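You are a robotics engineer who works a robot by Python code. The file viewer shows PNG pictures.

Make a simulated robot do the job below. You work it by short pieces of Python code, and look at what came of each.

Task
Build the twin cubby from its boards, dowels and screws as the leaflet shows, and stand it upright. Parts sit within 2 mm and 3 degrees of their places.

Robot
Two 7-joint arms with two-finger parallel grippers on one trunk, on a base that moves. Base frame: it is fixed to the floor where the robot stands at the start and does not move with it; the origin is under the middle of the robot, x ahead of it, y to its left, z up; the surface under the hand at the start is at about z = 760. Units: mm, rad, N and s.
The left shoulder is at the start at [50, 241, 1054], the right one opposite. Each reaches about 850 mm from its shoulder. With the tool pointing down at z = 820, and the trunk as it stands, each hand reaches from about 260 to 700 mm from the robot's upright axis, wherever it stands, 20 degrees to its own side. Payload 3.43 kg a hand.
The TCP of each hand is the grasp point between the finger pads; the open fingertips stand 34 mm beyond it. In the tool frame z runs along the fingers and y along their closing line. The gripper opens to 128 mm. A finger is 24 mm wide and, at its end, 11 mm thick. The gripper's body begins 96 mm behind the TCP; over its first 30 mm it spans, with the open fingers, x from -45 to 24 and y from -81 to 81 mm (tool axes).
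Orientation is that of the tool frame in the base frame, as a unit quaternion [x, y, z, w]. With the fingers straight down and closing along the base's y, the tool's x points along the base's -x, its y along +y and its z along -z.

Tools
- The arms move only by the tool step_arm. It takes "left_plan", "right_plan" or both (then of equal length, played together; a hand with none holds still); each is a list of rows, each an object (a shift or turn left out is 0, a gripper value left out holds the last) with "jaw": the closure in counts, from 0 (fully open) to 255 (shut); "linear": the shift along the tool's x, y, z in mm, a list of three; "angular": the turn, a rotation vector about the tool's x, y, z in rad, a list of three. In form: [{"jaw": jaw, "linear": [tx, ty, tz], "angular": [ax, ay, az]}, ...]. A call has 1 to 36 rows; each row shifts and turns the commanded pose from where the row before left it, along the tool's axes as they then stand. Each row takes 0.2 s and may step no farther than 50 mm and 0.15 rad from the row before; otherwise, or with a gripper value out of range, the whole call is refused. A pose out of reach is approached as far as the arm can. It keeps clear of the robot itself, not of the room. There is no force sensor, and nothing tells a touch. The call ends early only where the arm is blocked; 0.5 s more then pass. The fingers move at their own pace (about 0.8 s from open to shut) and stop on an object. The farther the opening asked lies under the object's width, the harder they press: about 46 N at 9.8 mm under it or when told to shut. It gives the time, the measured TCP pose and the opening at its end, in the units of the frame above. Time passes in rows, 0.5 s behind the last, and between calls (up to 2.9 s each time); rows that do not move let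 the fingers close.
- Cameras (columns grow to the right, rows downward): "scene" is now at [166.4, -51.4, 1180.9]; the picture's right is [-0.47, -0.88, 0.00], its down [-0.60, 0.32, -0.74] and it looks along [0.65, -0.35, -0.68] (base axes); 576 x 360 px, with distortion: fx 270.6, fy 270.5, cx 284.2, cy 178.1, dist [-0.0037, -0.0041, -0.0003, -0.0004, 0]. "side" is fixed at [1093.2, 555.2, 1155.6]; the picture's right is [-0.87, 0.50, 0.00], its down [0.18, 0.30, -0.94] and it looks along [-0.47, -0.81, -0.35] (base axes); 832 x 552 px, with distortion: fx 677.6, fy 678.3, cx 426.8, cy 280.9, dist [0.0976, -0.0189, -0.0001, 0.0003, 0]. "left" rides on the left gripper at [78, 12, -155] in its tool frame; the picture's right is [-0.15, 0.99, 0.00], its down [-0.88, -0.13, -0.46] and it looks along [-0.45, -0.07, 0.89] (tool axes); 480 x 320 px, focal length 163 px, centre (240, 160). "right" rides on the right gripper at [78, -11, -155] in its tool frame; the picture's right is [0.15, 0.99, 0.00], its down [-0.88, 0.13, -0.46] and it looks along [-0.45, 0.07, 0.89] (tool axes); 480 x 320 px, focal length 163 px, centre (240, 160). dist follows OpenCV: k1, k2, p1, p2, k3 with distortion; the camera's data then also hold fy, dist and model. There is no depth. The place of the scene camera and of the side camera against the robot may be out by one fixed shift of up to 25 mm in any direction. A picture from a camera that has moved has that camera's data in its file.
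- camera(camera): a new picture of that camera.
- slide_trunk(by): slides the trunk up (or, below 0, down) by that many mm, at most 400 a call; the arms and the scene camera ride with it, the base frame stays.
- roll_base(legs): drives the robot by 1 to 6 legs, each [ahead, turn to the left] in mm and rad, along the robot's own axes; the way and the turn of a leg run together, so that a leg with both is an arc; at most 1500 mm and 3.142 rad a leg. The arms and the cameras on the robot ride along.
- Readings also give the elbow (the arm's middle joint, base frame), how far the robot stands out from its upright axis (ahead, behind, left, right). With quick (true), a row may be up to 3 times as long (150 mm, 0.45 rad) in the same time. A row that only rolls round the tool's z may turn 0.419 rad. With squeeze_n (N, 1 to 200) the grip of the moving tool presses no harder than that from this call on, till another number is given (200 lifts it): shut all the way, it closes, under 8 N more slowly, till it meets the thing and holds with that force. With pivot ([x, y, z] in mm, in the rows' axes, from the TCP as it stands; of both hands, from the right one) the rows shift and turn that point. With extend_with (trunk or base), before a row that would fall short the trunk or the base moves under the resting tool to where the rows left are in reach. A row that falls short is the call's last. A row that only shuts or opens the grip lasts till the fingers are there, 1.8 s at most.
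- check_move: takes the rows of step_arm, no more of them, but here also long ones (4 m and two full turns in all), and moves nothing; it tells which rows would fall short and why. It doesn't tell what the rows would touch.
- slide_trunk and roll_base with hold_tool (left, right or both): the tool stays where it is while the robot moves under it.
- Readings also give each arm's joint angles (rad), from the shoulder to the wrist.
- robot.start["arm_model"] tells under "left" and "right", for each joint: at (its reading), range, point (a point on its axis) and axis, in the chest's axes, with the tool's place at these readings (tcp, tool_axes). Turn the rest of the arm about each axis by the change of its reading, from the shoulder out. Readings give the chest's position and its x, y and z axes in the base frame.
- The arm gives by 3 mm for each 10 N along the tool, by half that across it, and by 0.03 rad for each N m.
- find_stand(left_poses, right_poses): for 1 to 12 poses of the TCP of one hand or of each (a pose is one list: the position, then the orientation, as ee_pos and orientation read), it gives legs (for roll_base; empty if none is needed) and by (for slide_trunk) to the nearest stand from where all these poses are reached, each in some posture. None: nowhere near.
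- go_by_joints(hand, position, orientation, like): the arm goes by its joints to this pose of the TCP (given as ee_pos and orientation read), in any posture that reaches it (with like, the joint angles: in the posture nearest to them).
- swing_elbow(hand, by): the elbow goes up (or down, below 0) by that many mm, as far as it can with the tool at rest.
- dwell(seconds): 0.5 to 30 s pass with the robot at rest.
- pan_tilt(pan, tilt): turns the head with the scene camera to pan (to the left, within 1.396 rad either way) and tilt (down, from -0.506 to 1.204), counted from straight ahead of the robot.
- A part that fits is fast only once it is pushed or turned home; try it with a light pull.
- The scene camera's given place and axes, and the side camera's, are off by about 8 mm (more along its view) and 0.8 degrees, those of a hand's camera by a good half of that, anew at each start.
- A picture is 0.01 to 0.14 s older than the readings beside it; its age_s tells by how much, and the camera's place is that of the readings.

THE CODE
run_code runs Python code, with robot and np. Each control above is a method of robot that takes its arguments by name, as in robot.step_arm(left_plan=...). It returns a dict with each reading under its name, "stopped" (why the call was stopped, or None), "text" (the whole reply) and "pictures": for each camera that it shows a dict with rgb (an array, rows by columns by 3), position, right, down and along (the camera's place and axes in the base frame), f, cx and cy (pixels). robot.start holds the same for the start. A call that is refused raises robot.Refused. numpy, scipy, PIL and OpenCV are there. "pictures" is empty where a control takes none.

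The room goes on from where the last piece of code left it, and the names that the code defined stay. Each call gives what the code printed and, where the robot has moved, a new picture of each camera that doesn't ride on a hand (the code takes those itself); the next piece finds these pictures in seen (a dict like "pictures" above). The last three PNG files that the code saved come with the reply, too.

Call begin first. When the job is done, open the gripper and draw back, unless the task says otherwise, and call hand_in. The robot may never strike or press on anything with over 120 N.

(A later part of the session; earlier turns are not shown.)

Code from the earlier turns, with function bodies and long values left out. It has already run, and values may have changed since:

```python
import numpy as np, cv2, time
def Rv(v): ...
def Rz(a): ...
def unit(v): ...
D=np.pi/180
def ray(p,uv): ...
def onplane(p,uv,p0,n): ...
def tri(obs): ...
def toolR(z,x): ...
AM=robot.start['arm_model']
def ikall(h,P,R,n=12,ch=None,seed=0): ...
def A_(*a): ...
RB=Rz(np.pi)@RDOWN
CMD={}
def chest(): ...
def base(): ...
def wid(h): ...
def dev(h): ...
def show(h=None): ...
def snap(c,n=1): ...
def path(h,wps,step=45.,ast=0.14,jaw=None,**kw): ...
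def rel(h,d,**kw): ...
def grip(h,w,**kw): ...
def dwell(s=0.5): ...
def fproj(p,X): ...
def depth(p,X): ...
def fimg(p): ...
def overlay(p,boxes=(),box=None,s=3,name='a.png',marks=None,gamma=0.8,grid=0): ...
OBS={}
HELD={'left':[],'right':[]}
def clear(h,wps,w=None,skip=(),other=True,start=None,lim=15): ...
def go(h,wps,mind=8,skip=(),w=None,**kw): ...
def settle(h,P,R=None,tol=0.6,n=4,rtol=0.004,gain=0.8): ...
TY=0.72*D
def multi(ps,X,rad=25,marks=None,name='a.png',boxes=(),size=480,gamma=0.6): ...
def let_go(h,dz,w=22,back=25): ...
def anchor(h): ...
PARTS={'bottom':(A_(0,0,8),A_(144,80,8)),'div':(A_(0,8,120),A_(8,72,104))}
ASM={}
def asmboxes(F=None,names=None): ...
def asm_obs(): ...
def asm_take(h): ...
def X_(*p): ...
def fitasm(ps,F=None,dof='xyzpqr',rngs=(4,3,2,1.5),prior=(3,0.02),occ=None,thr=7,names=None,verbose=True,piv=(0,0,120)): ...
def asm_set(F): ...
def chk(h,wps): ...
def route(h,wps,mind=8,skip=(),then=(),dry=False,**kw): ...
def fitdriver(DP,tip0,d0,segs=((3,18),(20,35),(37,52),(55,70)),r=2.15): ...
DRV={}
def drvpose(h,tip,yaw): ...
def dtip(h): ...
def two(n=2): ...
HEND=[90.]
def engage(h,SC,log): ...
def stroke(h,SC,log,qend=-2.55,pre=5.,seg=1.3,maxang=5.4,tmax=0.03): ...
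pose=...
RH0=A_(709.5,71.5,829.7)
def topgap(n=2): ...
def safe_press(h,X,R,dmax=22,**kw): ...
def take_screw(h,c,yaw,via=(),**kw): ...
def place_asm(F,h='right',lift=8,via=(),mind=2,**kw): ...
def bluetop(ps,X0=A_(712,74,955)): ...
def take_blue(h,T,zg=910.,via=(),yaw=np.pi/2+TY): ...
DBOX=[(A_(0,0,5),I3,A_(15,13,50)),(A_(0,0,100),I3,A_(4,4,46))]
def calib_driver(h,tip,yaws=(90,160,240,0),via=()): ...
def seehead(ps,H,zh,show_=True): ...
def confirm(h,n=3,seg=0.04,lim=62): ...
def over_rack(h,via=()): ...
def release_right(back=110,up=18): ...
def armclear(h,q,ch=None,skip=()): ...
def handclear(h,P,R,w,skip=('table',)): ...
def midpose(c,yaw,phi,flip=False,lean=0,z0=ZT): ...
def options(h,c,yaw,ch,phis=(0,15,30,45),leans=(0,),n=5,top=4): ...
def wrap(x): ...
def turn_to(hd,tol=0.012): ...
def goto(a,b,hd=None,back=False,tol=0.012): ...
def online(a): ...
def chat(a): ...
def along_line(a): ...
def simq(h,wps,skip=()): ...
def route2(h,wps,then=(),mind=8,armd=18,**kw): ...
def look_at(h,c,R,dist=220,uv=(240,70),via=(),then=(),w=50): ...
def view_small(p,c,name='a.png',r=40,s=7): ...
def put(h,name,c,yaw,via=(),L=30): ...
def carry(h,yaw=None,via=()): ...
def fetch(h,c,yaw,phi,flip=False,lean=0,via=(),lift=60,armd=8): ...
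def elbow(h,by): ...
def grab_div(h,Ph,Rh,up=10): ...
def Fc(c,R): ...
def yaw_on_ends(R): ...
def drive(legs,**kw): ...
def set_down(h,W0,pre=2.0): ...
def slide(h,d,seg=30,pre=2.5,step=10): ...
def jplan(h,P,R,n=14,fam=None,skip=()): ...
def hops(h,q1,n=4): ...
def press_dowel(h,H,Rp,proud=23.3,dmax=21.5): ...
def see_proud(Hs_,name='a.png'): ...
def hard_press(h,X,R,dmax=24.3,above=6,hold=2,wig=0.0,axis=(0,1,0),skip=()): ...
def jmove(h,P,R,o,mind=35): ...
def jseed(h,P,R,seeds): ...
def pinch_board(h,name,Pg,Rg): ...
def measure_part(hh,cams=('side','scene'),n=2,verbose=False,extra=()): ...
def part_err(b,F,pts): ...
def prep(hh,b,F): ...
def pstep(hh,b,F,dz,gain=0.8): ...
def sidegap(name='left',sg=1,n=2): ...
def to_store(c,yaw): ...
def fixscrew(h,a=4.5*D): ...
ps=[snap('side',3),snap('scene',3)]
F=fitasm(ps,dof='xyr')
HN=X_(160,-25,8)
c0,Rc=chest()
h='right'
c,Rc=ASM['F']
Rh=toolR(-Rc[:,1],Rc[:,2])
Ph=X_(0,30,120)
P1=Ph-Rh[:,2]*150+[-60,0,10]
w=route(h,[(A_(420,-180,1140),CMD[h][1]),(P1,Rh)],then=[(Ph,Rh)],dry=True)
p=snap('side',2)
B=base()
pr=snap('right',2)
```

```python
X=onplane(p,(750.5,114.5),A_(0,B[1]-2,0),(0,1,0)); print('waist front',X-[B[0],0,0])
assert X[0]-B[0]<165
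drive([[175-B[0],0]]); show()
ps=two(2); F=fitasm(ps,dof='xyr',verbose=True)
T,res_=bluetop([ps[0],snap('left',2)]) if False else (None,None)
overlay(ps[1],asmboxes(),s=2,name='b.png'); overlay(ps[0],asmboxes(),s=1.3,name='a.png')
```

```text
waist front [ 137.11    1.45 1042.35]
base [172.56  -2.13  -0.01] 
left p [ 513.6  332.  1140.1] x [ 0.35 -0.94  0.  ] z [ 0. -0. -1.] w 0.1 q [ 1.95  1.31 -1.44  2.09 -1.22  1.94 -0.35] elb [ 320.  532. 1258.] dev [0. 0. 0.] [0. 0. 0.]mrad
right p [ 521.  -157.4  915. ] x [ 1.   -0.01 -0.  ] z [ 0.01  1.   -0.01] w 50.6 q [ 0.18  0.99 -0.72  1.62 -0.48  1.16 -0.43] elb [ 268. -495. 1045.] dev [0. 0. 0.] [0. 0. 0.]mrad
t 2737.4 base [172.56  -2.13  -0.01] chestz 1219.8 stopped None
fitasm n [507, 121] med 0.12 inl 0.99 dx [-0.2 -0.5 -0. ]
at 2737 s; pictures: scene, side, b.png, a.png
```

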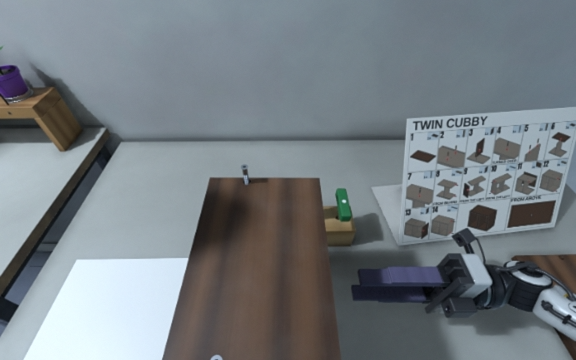

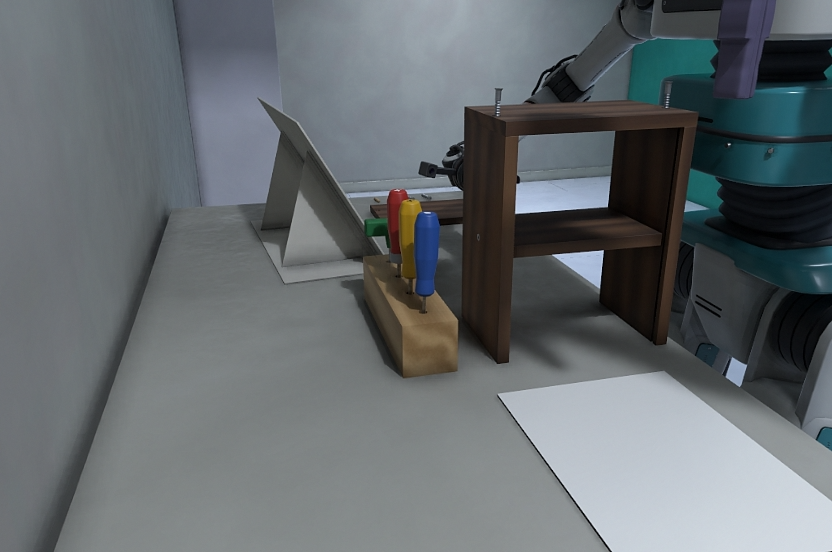

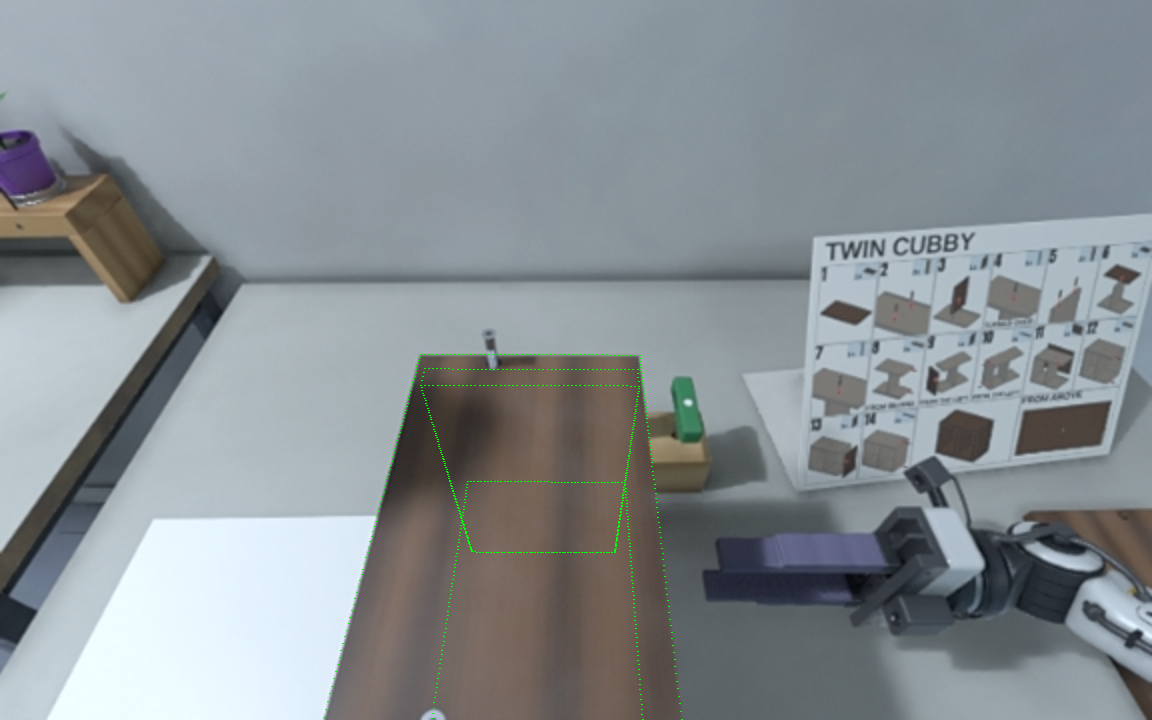

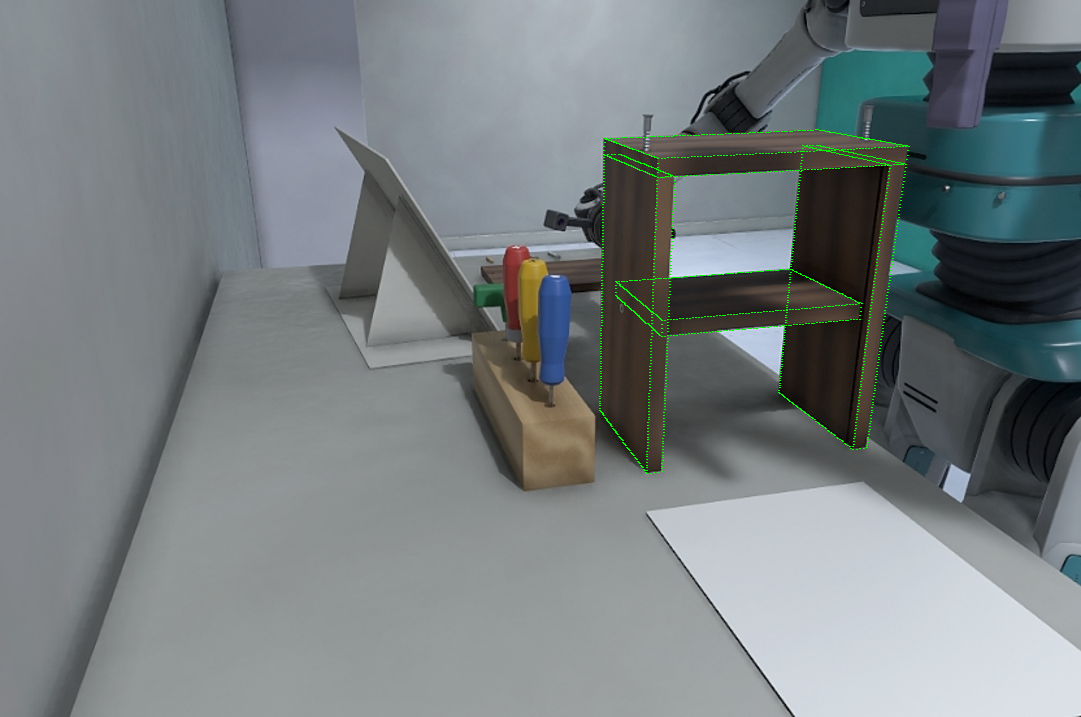

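```python
asm_set(F); h='right'; c,Rc=ASM['F']; Rh=toolR(-Rc[:,1],Rc[:,2]); Ph=X_(0,30,120)
grab_div(h,Ph,Rh); show(h)
for k,b in zip(PARTS,asmboxes()): OBS['fix_'+k]=b
HELD['right']=[]
h='left'; anchor(h); grip(h,54)
PL=A_(640,260,1100); RL=Rz(np.pi/2+TY)@RB
o=jseed(h,PL,RL,[[1.6,1.0,-1.3,1.3,1.9,-1.7,-0.9],[1.9,0.8,-1.5,1.4,1.8,-1.7,-0.6]])
```

```text
w 16.0
right p [499.2  -7.8 904.6] x [ 1. -0.  0.] z [0. 1. 0.] w 16.0 q [ 0.23  0.74 -0.91  1.76 -0.7   0.8  -0.32] elb [ 289. -441.  990.] dev [0. 0. 0.] [0. 0. 0.]mrad
[ 1.71  0.89 -1.39  1.71  1.7  -1.84 -0.7 ] 0.17 (111.8, 'fix_left') (203, 'upper', 'fix_left') zmin 1100
[ 1.84  0.9  -1.56  1.71  1.77 -1.76 -0.71] 0.25 (110.5, 'fix_left') (203, 'upper', 'fix_left') zmin 1100
at 2745 s; pictures: scene, side
```

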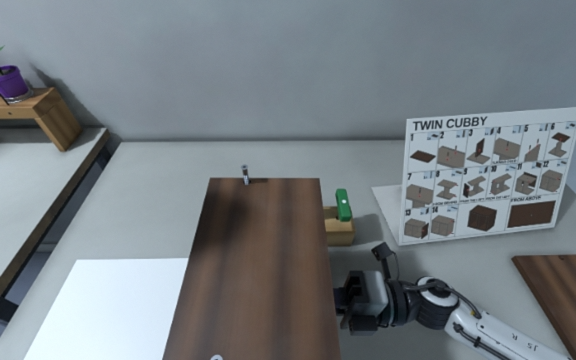

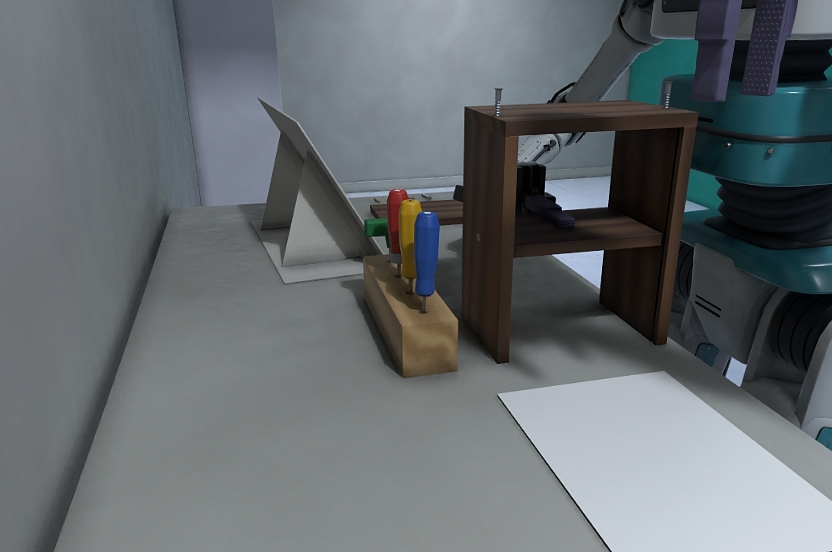

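```python
h='left'
jmove(h,PL,RL,o[::-1])
P=A_(715,170,1040); route2(h,[(P,RL)],mind=15); dwell(0.5)
pl=snap('left',2); sd=snap('side',3)
T,rs_=bluetop([sd,pl]); print(T,rs_,T-RH0)
multi([sd,pl],T-[0,0,30],70,marks=[T,RH0],name='a.png',size=600)
```

```text
left p [ 641.8  259.2 1101. ] x [-0.01  1.    0.  ] z [ 0.  0. -1.] w 54.7 q [ 1.8   0.9  -1.51  1.71  1.75 -1.78 -0.71] elb [ 432.  464. 1268.] dev [0. 0. 0.] [0. 0. 0.]mrad
arm (147, 'wrist', 'fix_left') now (144, 'wrist', 'fix_left') q [ 1.66  0.54 -1.55  1.37  1.64 -1.66 -0.71]
code151:15: RuntimeWarning: invalid value encountered in scalar divide
  yy,xx=np.mgrid[:w.shape[0],:w.shape[1]]; ob.append((p,(x0+(w*xx).sum()/w.sum(),y0+(w*yy).sum()/w.sum())))
[nan nan nan] [array([nan, nan]), array([nan, nan])] [nan nan nan]
code36:16: RuntimeWarning: invalid value encountered in cast
  u=np.round(u).astype(int)
code36:17: RuntimeWarning: overflow encountered in scalar subtract
  I=overlay(p,boxes,(u[0]-r,u[1]-r,u[0]+r,u[1]+r),size/(2*r),None,marks=marks,gamma=gamma).resize((size,size))
Traceback (most recent call last):
  File "code265", line 6, in <module>
    multi([sd,pl],T-[0,0,30],70,marks=[T,RH0],name='a.png',size=600)
    ~~~~~^^^^^^^^^^^^^^^^^^^^^^^^^^^^^^^^^^^^^^^^^^^^^^^^^^^^^^^^^^^
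  File "code36", line 17, in multi
    I=overlay(p,boxes,(u[0]-r,u[1]-r,u[0]+r,u[1]+r),size/(2*r),None,marks=marks,gamma=gamma).resize((size,size))
      ~~~~~~~^^^^^^^^^^^^^^^^^^^^^^^^^^^^^^^^^^^^^^^^^^^^^^^^^^^^^^^^^^^^^^^^^^^^^^^^^^^^^^^
ValueError: Coordinate 'right' is less than 'left'
at 2755 s; pictures: scene, side
```

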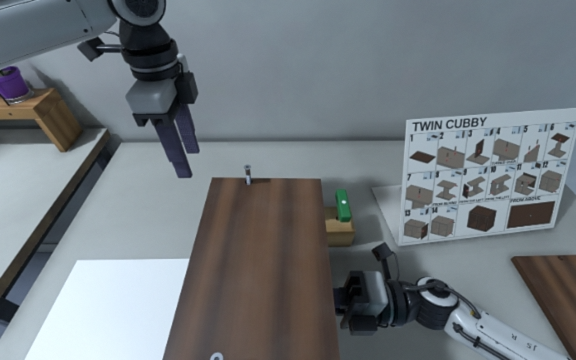

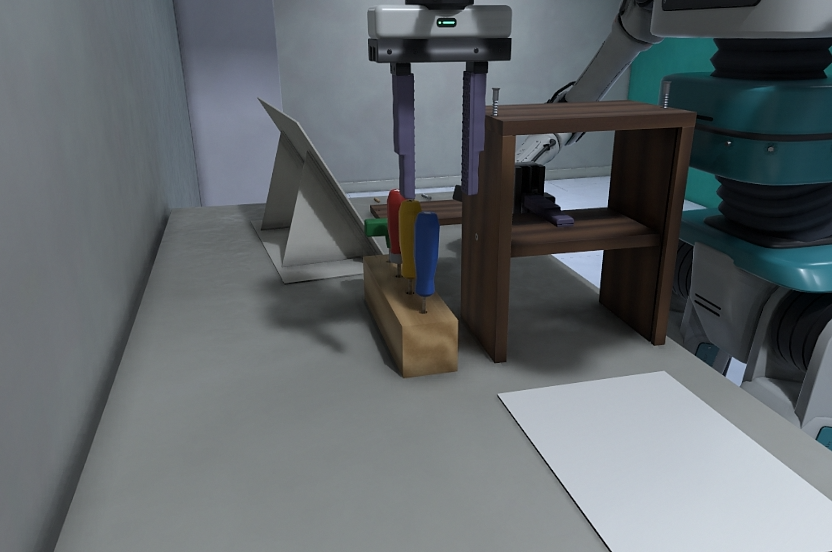

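```python
def refit(n=2,**kw):
    ps=two(n); F=fitasm(ps,dof='xyzpqr',**kw); ASM['F']=F
    if ASM.get('hand'):
        asm_take(ASM['hand']); HELD[ASM['hand']]=[]
        for k,b in zip(PARTS,asmboxes()): OBS['fix_'+k]=b
    else: asm_obs()
    print('centre',X_(0,0,120).round(1),'tilt',F[1][:2,0].round(4)); return ps
ps=refit(); show('right')
multi([sd,pl],A_(712,74,920),80,marks=[A_(712,74,955),RH0],name='a.png',size=700)
```

```text
fitasm n [422, 121] med 0.12 inl 0.96 dx [ 1.7 -1.2  0.  -0.1 -0.  -1.7]
centre [500.7  20.  903.5] tilt [-0.  0.]
right p [500.4  -8.3 903.6] x [ 1.   -0.01  0.  ] z [0.01 1.   0.  ] w 16.0 q [ 0.24  0.74 -0.91  1.75 -0.69  0.8  -0.33] elb [ 287. -439.  993.] dev [ 1.2 -0.6 -1. ] [ 0. -1. -4.]mrad
at 2759 s; pictures: a.png
```

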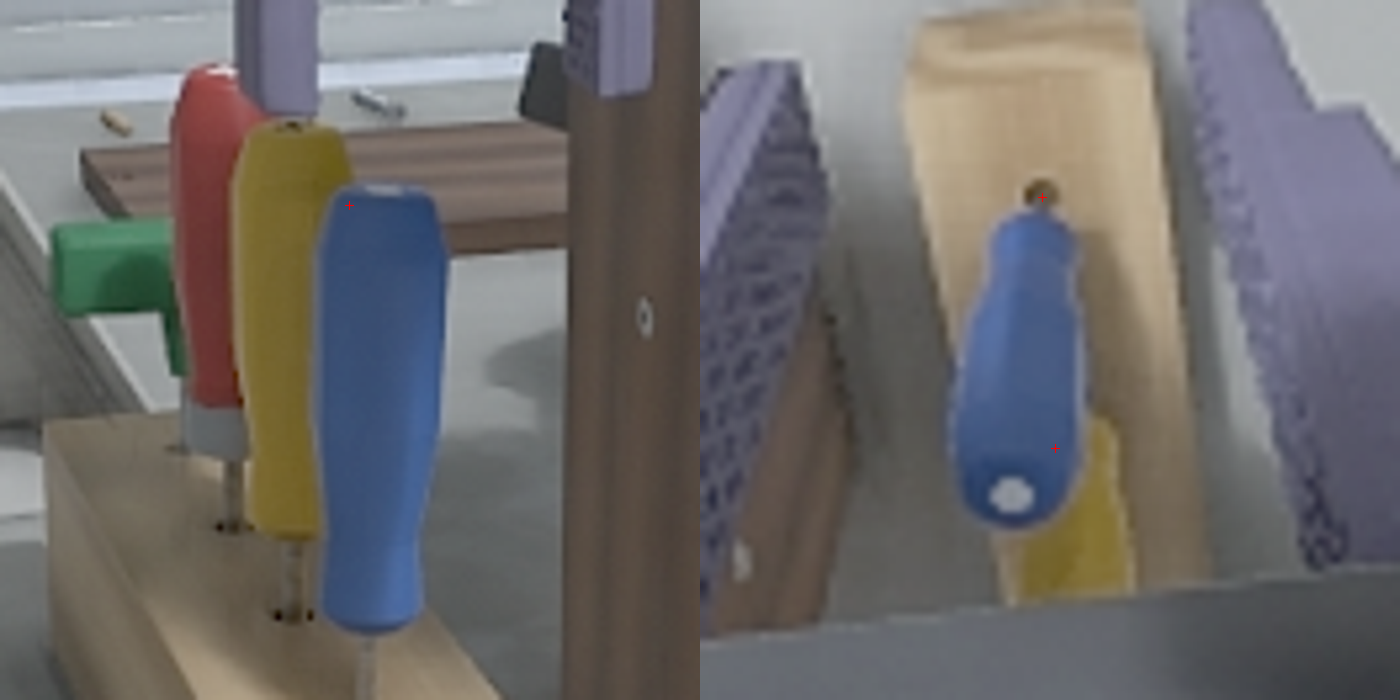

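```python
def uncrop(p,X,rad,size,uv):
    u=fproj(p,X); r=max(8,int(round(rad*p['f']/max(30,depth(p,X))))); u=np.round(u).astype(int)
    return u-r+np.array(uv)*2*r/size-0.5
X0=A_(712,74,920)
T,rs_=tri([(sd,uncrop(sd,X0,80,700,(381,190))),(pl,uncrop(pl,X0,80,700,(311,495)))]); print(T,rs_,T-RH0)
lean=(T-RH0)[:2]; B_=RH0+A_(*(unit(lean)*min(2.2,np.linalg.norm(lean)*0.3)),0); up=unit(T-B_)
for f in (1,0.5,0):
    u2=unit(up*[f,1,1]); R=Rv(np.cross([0,0,1],u2))@Rz(np.pi/2+TY)@RB; P=B_+up*(910-B_[2])/up[2]
    bl=OBS.pop('blue',None)
    print(f,P.round(1),clear('left',[(P,R)],w=54,start=(P+u2*125,R),lim=30))
    if bl is not None: OBS['blue']=bl
print([(k,OBS[k][0].round(0),OBS[k][2]) for k in ('yellow','rack')])
```

```text
[701.48  63.19 955.05] [array([0.39, 0.03]), array([0.26, 0.04])] [ -8.02  -8.31 125.35]
1 [703.8  65.6 910. ] {'screwF': (6.3, 'body', 0), 'fix_left': (1.7, 'body', 0), 'fix_top': (2.4, 'body', 0)}
0.5 [703.8  65.6 910. ] {'screwF': (11.0, 'body', 0), 'fix_left': (5.6, 'body', 0), 'fix_top': (6.0, 'body', 0)}
0 [703.8  65.6 910. ] {'screwF': (15.6, 'body', 0), 'fix_left': (9.6, 'body', 0), 'fix_top': (9.5, 'body', 0)}
[('yellow', array([709.,   1., 893.]), array([17., 17., 63.])), ('rack', array([711., -32., 795.]), array([ 35., 138.,  35.]))]
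at 2759 s; pictures: none, as the robot has not moved
```

```python
def take_blue2(h,T,zg=910.,a0=708.5,via=(),yaw=np.pi/2+TY):
    lean=(T-RH0)[:2]; B=RH0+A_(*(unit(lean)*min(2.2,np.linalg.norm(lean)*0.3)),0); up=unit(T-B)
    P=B+up*(zg-B[2])/up[2]; P[0]=a0; up=unit(up*[0,1,1]); R=Rv(np.cross([0,0,1],up))@Rz(yaw)@RB
    OBS.pop('blue',None); grip(h,60)
    route(h,list(via)+[(P+up*125,R)],then=[(P,R)],mind=10); settle(h,P+up*125,R,tol=1.0,n=2); anchor(h)
    go(h,[(P+up*85,R)],mind=5); settle(h,P+up*85,R,tol=0.8,n=3); anchor(h)
    go(h,[(P,R)],mind=5,step=20); settle(h,P,R,tol=0.8,n=3); anchor(h)
    w=grip(h,0); print('w',w,dev(h)); return P,R,up
h='left'; P,R,up=take_blue2(h,T)
sd=snap('side',2); multi([sd,snap('left',2)],P,110,name='a.png',size=700)
```

```text
w 26.6 (array([-0.19, -0.06,  0.  ]), array([0., 0., 0.]))
at 2776 s; pictures: scene, side, a.png
```

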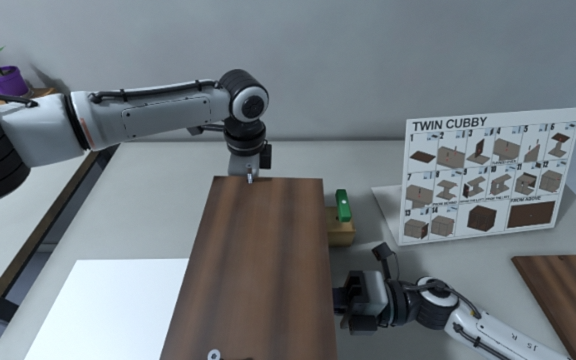

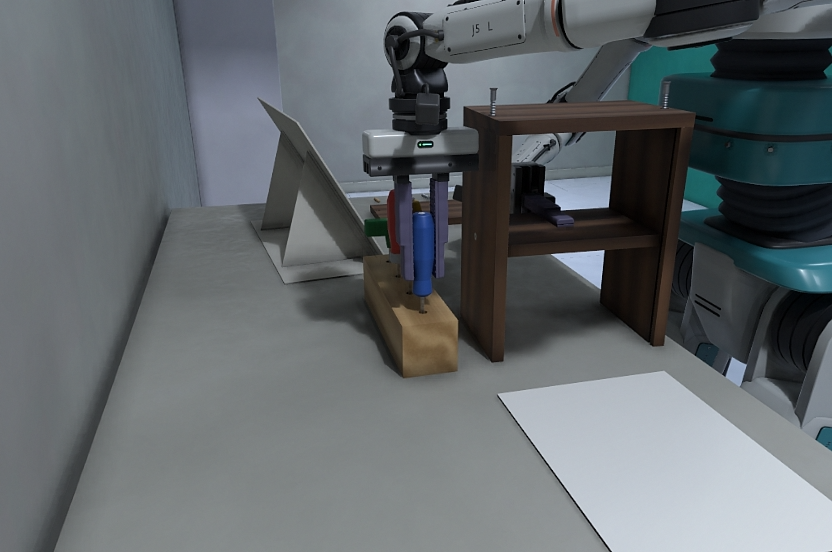

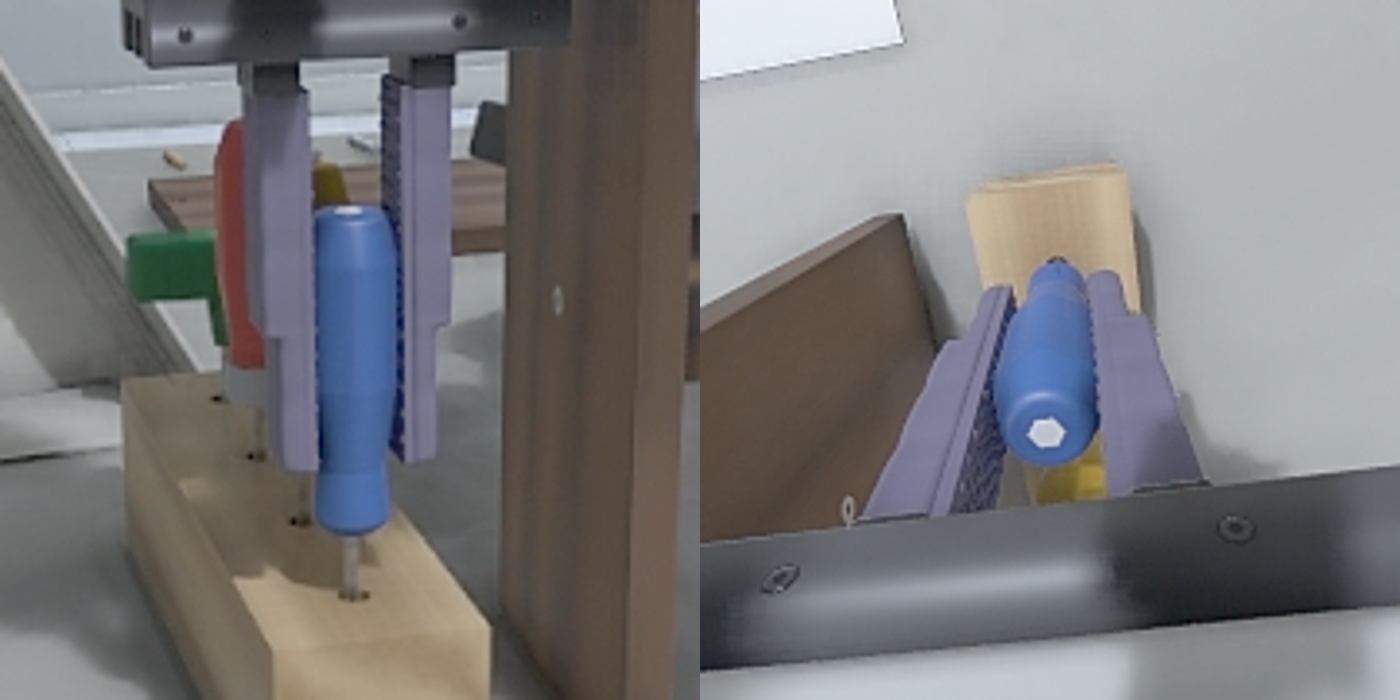

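```python
h='left'; anchor(h); path(h,[(CMD[h][0]+up*85,None)],step=15); HELD[h]=list(DBOX); DRV[h]=(A_(0,0,145),A_(0,0,1.)); anchor(h)
go(h,[(A_(725,150,1100),Rz(np.pi/2)@RB)],mind=6); anchor(h)
ps=refit(); HF=X_(160,-25,232); HN=X_(160,-25,8)
OBS['screwF']=(HF+[0,0,15.5],np.eye(3),A_(5,5,15.5)); OBS['screwN']=(HN+[0,0,15.5],np.eye(3),A_(5,5,15.5))
print(chk(h,[(A_(680,160,1255),Rz(np.pi/2)@RB),(A_(612,60,1255),Rz(60*D)@RB)])); show(h)
```

```text
fitasm n [452, 123] med 0.12 inl 0.97 dx [ 1.3  0.2  0.   0.1  0.  -2.4]
centre [502.   20.2 903.5] tilt [-0.  0.]
every row is in reach
left p [ 727.2  149.1 1098. ] x [-0.  1. -0.] z [-0. -0. -1.] w 26.6 q [ 1.77  0.44 -1.51  1.22  1.69 -1.77 -0.75] elb [ 513.  351. 1275.] dev [0. 0. 0.] [0. 0. 0.]mrad
at 2784 s; pictures: scene, side
```

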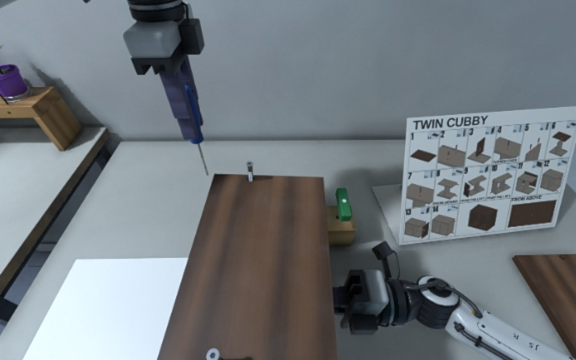

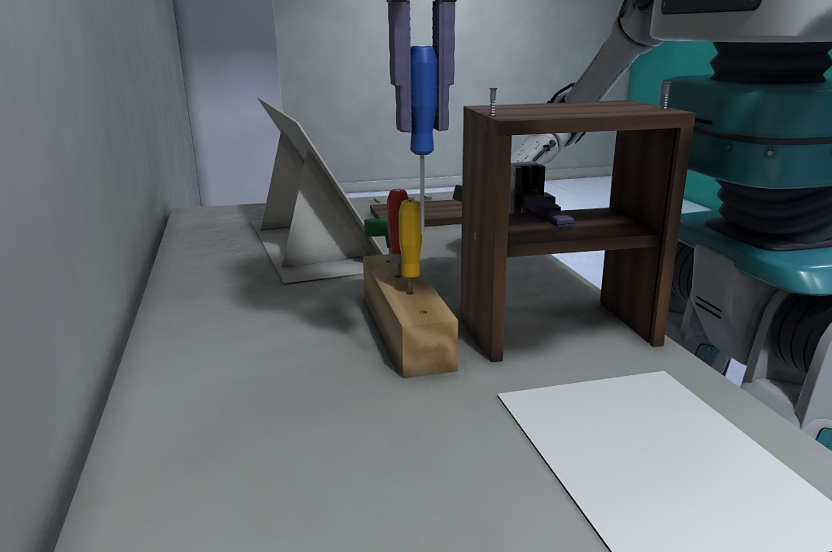

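```python
h='left'; anchor(h)
route2(h,[(A_(680,170,1250),Rz(np.pi/2)@RB)],mind=10)
DP=calib_driver(h,A_(612,75,1100),yaws=(60,-30,130,220)); show(h)
DRV[h]=fitdriver(DP,*DRV[h],segs=((3,16),(17,30),(31,44))); print(DRV[h])
ps=refit()
t=dtip(h); multi(ps,t+[0,0,35],60,marks=[t,t+[0,0,86]],name='a.png',size=600)
```

```text
arm (196, 'upper', 'fix_left') now (204, 'upper', 'fix_left') q [ 2.17  0.45 -1.7   1.15  2.02 -1.91 -0.81]
driver [-0.99  0.38 -0.31  0.05 -0.26 -0.03] res 0.3 [[0.3, 0.2, 0.1, 0.1, 0.6, 0.6, 0.6, 0.5], [-0.4, -0.4, -0.5, -0.4, -0.0, -0.0, -0.2, -0.1], [0.4, 0.4, 0.3, 0.3, 0.2, 0.1, -0.0, 0.1], [-0.1, -0.1, -0.2, -0.2, -1.0, -0.8, -0.1, -0.9]]
(array([ -0.99,   0.38, 145.  ]), array([-0.,  0.,  1.]))
left p [ 608.6   74.7 1243.2] x [-0.77 -0.64 -0.  ] z [-0.  0. -1.] w 26.6 q [ 2.48  0.29 -2.04  1.41  2.43 -1.61  1.64] elb [ 421.  303. 1453.] dev [0.7 0.1 0.3] [3. 2. 4.]mrad
driver [-0.95  0.36 -0.23  0.06 -0.31 -0.01] res 0.34 [[0.3, 0.2, 0.3, 0.6, 0.6, 0.6], [-0.5, -0.4, -0.6, -0.0, -0.1, -0.0], [0.4, 0.4, 0.4, 0.1, 0.1, 0.1], [-0.1, -0.2, -0.2, -1.0, -0.9, -1.0]]
(array([ -0.95,   0.36, 145.  ]), array([-0.,  0.,  1.]))
fitasm n [467, 137] med 0.11 inl 0.99 dx [ 1.1 -0.2 -0.   0.1  0.  -2.7]
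centre [503.1  19.9 903.5] tilt [ 0. -0.]
at 2813 s; pictures: scene, side, a.png
```

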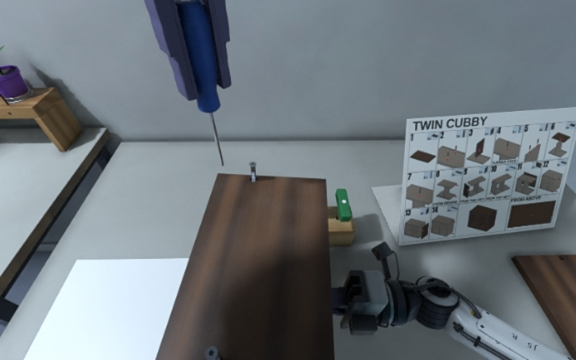

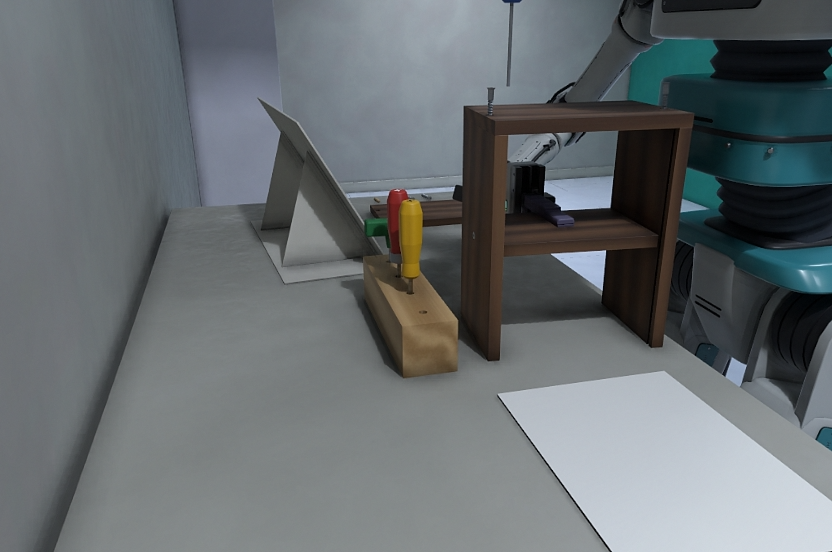

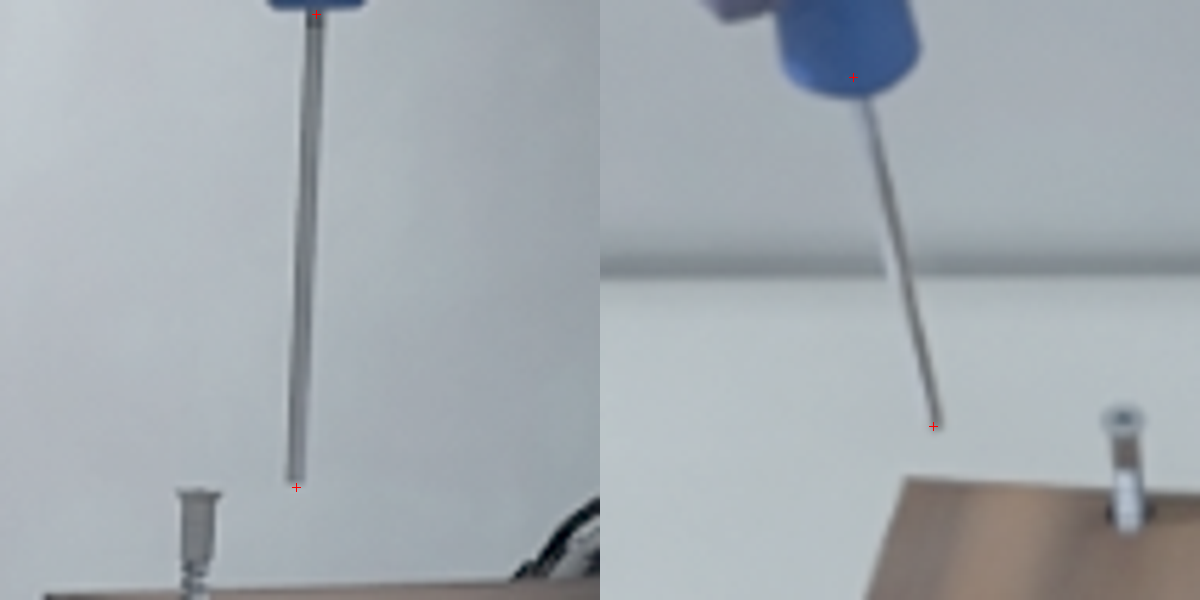

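```python
show('right')
dwell(8); ps=refit(1); show('right')
rel('right',(0,0,-3)); dwell(1); ps=refit(1); dwell(8); ps=refit(1); show('right')
```

```text
right p [501.2  -8.2 904.1] x [ 1.   -0.01  0.  ] z [0.01 1.   0.  ] w 16.0 q [ 0.23  0.74 -0.91  1.76 -0.69  0.8  -0.33] elb [ 287. -441.  986.] dev [ 2.  -0.5 -0.5] [ 0. -1. -4.]mrad
fitasm n [470, 137] med 0.10 inl 0.99 dx [ 0.8 -0.6 -0.   0.  -0.  -1.2]
centre [503.9  19.3 903.5] tilt [-0. -0.]
right p [501.4  -8.2 904.2] x [ 1.   -0.01  0.  ] z [0.01 1.   0.  ] w 16.0 q [ 0.24  0.74 -0.91  1.76 -0.7   0.8  -0.32] elb [ 290. -440.  988.] dev [ 2.2 -0.4 -0.4] [ 0. -1. -4.]mrad
fitasm n [475, 136] med 0.12 inl 0.99 dx [ 0.2 -0.2  0.  -0.1 -0.  -0.2]
centre [504.2  19.1 903.5] tilt [-0. -0.]
fitasm n [478, 137] med 0.13 inl 0.99 dx [ 0.6 -0.   0.1  0.   0.  -0.7]
centre [504.7  19.  903.6] tilt [-0. -0.]
right p [500.2  -9.  903.7] x [ 1.   -0.01  0.  ] z [0.01 1.   0.  ] w 16.1 q [ 0.23  0.74 -0.91  1.76 -0.69  0.8  -0.33] elb [ 289. -438.  988.] dev [ 1.  -1.3  2.1] [ 2. -3. -3.]mrad
at 2836 s; pictures: scene, side
```

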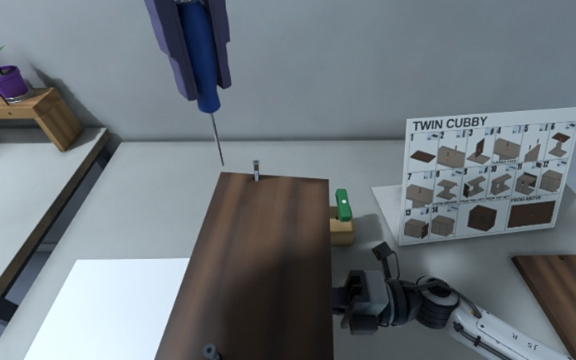

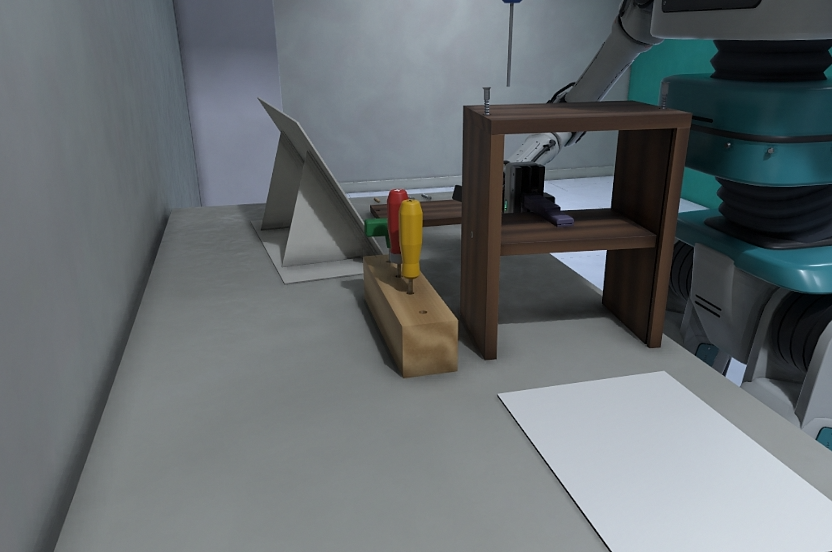

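```python
h='right'; rel(h,(0,0,2)); 
def unfix():
    for k in [k for k in OBS if k.startswith('fix_')]: OBS.pop(k)
unfix(); release_right(back=125,up=15); ps=refit(); 
def boardgrip(zc,xc,inside=45,up=True):
    c,Rc=ASM['F']; return X_(xc,80-inside,zc), toolR(-Rc[:,1],[0,0,1 if up else -1])
Ph,Rh=boardgrip(232,84); print(Ph,Rh.round(2)); z=Rh[:,2]
print(clear(h,[(Ph,Rh)],start=(Ph-z*110,Rh),w=50,lim=40))
print(route(h,[(Ph-z*120+[-30,0,0],Rh)],then=[(Ph-z*90,Rh),(Ph,Rh)],dry=True) is not None)
```

```text
fitasm n [481, 141] med 0.11 inl 0.99 dx [ 0.  -0.5 -0.1  0.1 -0.  -0.5]
centre [504.8  18.6 903.5] tilt [-0. -0.]
[612.8  -27.25 987.46] [[-0.   1.   0.1]
 [-0.  -0.1  1. ]
 [ 1.   0.   0. ]]
{'asm_top': (17.0, 'fing-', 0)}
True
at 2843 s; pictures: scene, side
```

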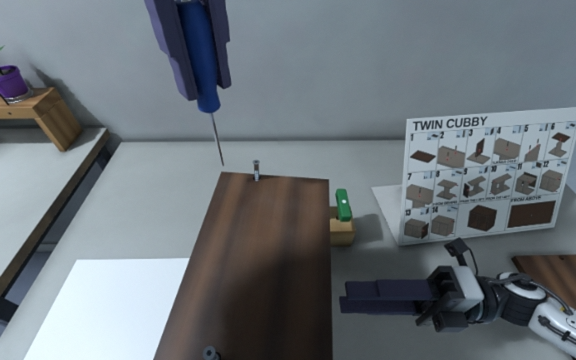

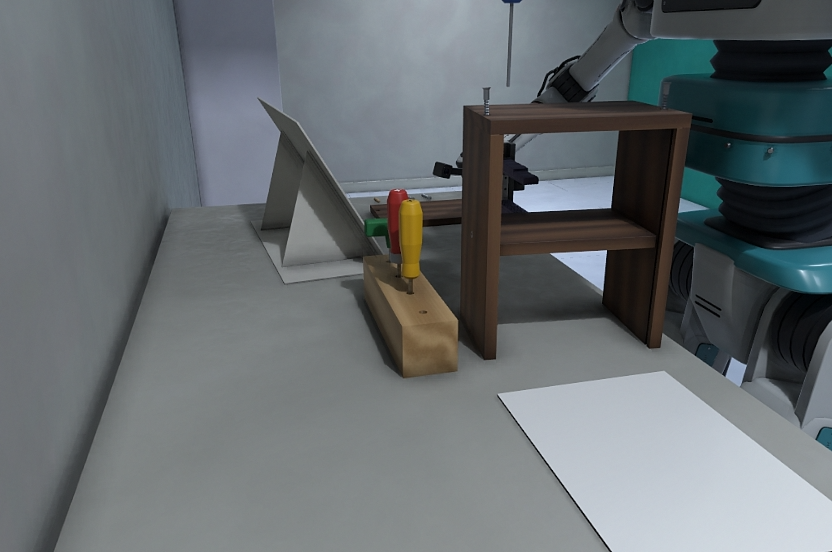

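```python
def hold_board(zc,xc=84,pre=(-30,0,0)):
    h='right'; Ph,Rh=boardgrip(zc,xc); z=Rh[:,2]
    if abs(wid(h)-50)>4: grip(h,50)
    route2(h,[(Ph-z*120+pre,Rh)],then=[(Ph-z*90,Rh),(Ph,Rh)])
    go(h,[(Ph-z*90,Rh)],mind=6,step=20); settle(h,Ph-z*90,Rh,tol=1.2,n=2); anchor(h)
    go(h,[(Ph,Rh)],mind=5,step=20); settle(h,Ph,Rh,tol=0.8); anchor(h)
    w=grip(h,0); print('w',w); assert 14<w<17; anchor(h)
hold_board(232); ps=refit(1); dwell(10); ps=refit(1); show('right')
```

```text
arm (86, 'wrist', 'green') now (171, 'wrist', 'leaflet') q [ 0.09  0.83 -0.32  1.76 -0.75  1.13 -1.6 ]
w 15.8
fitasm n [483, 138] med 0.12 inl 0.99 dx [ 0. -0. -0.  0.  0. -0.]
centre [504.8  18.5 903.4] tilt [-0. -0.]
fitasm n [481, 138] med 0.14 inl 0.97 dx [ 1.  -0.4  0.  -0.1 -0.  -0.5]
centre [505.8  18.2 903.5] tilt [-0.  0.]
right p [614.6 -27.3 988. ] x [-0.   -0.01  1.  ] z [0.1  0.99 0.01] w 15.8 q [ 0.35  0.59 -0.59  1.69 -0.95  0.92 -1.48] elb [ 325. -406.  976.] dev [ 1.3 -1.7  0. ] [ 6.  3. -6.]mrad
at 2863 s; pictures: scene, side
```

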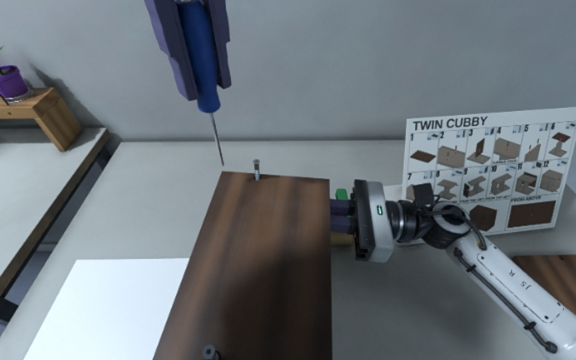

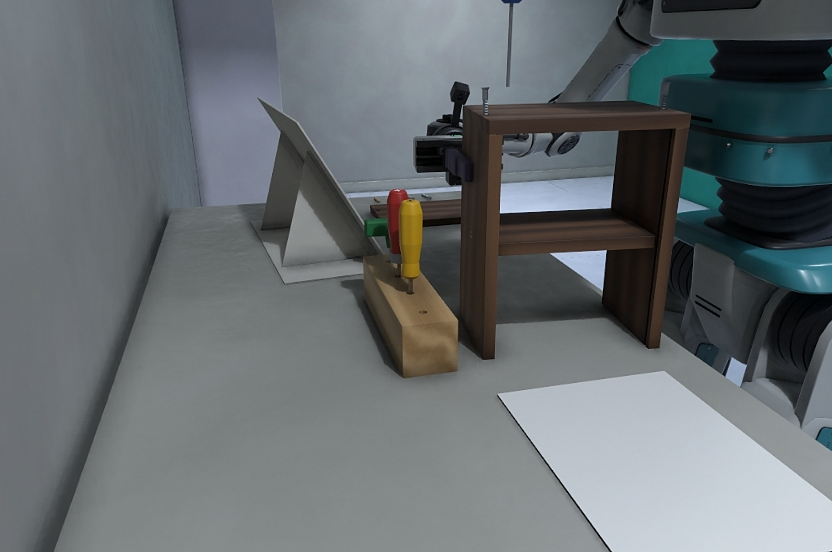

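```python
h='left'; anchor(h)
def seez(h,p,raw=False):
    P,R=pose(h); t=dtip(h); up=-(R@DRV[h][1]); s=np.arange(78,95,0.1)
    sd=unit(np.cross(up,t-p['position'])); pr=0; im=fimg(p)
    if fproj(p,t+up*90.)[1]<0.3: return t[2] if not raw else np.nan
    for o in(-5,-4.2,4.2,5):
        uv=fproj(p,t+up*s[:,None]+sd*o).astype(np.float32)
        pr=pr+cv2.remap(im,uv[None,:,0],uv[None,:,1],cv2.INTER_CUBIC,borderMode=cv2.BORDER_REPLICATE)[0]/4
    nb=(pr[:,2]-pr[:,0])/(pr[:,2]+pr[:,0]+10); lo,hi=np.median(nb[:30]),np.median(nb[-40:])
    if hi-lo<0.12: return t[2] if not raw else np.nan
    k=int(np.sum(nb<(lo+hi)/2)); r=pr[:,0]; a,b=r[max(0,k-35):max(1,k-25)].mean(),r[min(len(r)-1,k+18):k+28].mean()
    if a-b>35:
        seg=r[max(0,k-25):k+18]; k=max(0,k-25)+np.clip((seg-b)/(a-b),0,1).sum()
    else: k-=5
    sm=s[0]+0.1*k
    return sm if raw else t[2]+sm-HEND[0]
out=[]
for i in range(4):
    rel(h,(0,0,-4),step=4); p=snap('side',2); out.append((dtip(h)[2].round(1),round(seez(h,p,True),2)))
print(out)
m=np.nanmean([o[1] for o in out]); DRV[h]=(DRV[h][0]-[0,0,m-HEND[0]],DRV[h][1]); print(DRV[h])
rel(h,(0,0,20),step=8); anchor(h)
ps=refit(2); HF=X_(160,-25,232); Xh=seehead(ps,HF,HF[2]+31); show('right')
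```

```text
[(np.float64(1093.6), np.float64(86.26)), (np.float64(1089.5), np.float64(85.96)), (np.float64(1085.0), np.float64(87.11)), (np.float64(1080.9), np.float64(87.54))]
(array([ -0.95,   0.36, 144.57]), array([-0.,  0.,  1.]))
fitasm n [481, 138] med 0.13 inl 0.98 dx [ 0.3  0.   0.   0.1  0.  -0.1]
centre [506.1  18.2 903.5] tilt [-0. -0.]
head [ 621.5   31.5 1094.5] scene only [ 621.6   31.5 1094.5] off hole [ 1.5  0.2 31. ]
right p [614.7 -27.5 988. ] x [-0.   -0.01  1.  ] z [0.1  0.99 0.01] w 15.8 q [ 0.35  0.59 -0.59  1.69 -0.95  0.92 -1.47] elb [ 326. -405.  975.] dev [ 1.5 -1.9  0. ] [ 6.  3. -6.]mrad
at 2868 s; pictures: scene, side, b.png
```

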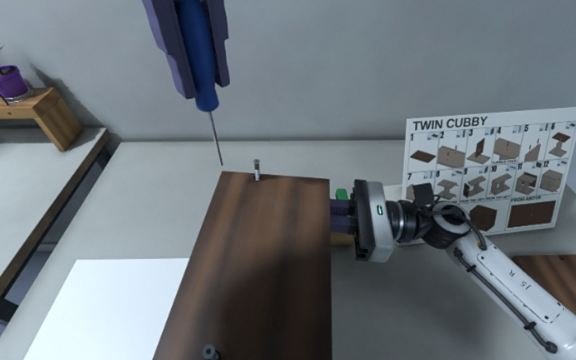

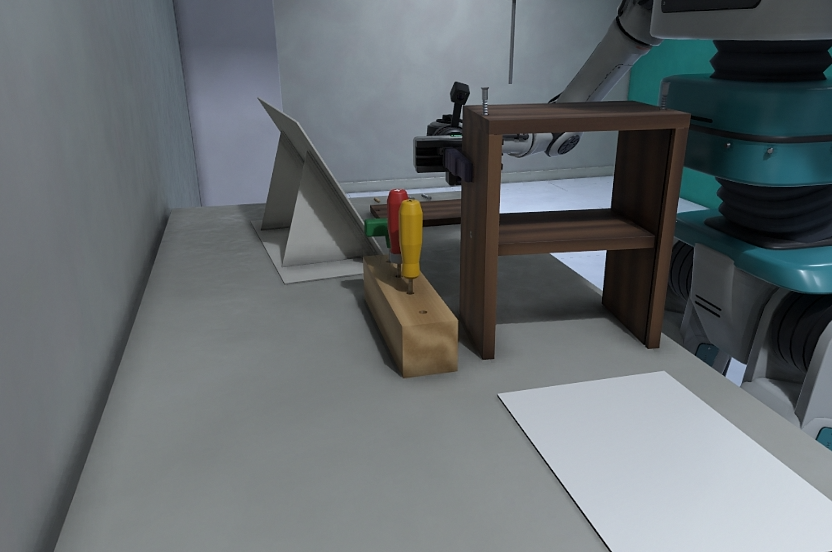

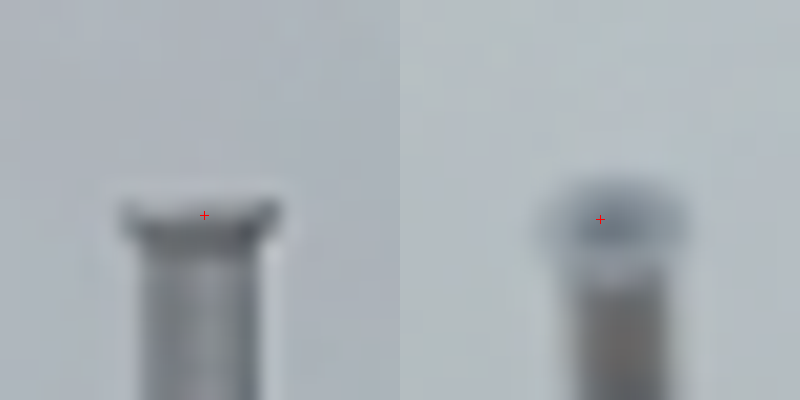

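```python
h='left'; OBS.pop('screwF',None); anchor(h)
SC=dict(xy=A_(621.6,30.8),zh=1094.8,H=HF,pitch=3.0)
P,R=drvpose(h,A_(*SC['xy'],SC['zh']+8),255*D)
route2(h,[(P,R)],mind=5); settle(h,P,R,tol=0.7); anchor(h); show(h)
log=[]; ok,z=engage(h,SC,log); print(ok,z,log)
ps=two(2); multi(ps,A_(*SC['xy'],SC['zh']),15,name='b.png',size=400)
if ok:
    tot,z0,zs,t=stroke(h,SC,log,tmax=0.065); SC['zh']=zs+2.6; print(log,'head',SC['zh']-HF[2]); show()
```

```text
arm (207, 'upper', 'asm_left') now (207, 'upper', 'asm_left') q [ 2.43  0.14 -2.01  1.25  2.45 -1.63  2.25]
left p [ 622.2   30.2 1247.2] x [-0.26 -0.97 -0.  ] z [-0.  0. -1.] w 26.6 q [ 2.43  0.14 -2.01  1.24  2.45 -1.64  2.25] elb [ 434.  262. 1446.] dev [0. 0. 0.] [0. 0. 0.]mrad
True -3.145638549416617 ['e[-0.6  0. ] z-0.9', 'tries 2 z-3.1']
['e[-0.6  0. ] z-0.9', 'tries 2 z-3.1', 'turn 270 sink 2.0 tq [12, 9, 10, 8]'] head 28.482391079579884
left p [ 621.9   29.3 1232.4] x [ 0.85 -0.53  0.  ] z [ 0.  0. -1.] w 26.6 q [ 2.1   0.22 -1.52  1.29  2.04 -1.86 -2.54] elb [ 491.  283. 1374.] dev [ 0.1 -0.9  2.6] [-3. -2.  8.]mrad
right p [613.6 -27.8 987.2] x [-0.   -0.01  1.  ] z [0.11 0.99 0.01] w 15.8 q [ 0.35  0.59 -0.59  1.69 -0.95  0.92 -1.47] elb [ 326. -407.  975.] dev [ 0.3 -2.2 -0.8] [  5.   1. -11.]mrad
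t 2894.2 base [172.97  -2.12  -0.01] chestz 1217.9 stopped None
at 2894 s; pictures: scene, side, b.png
```

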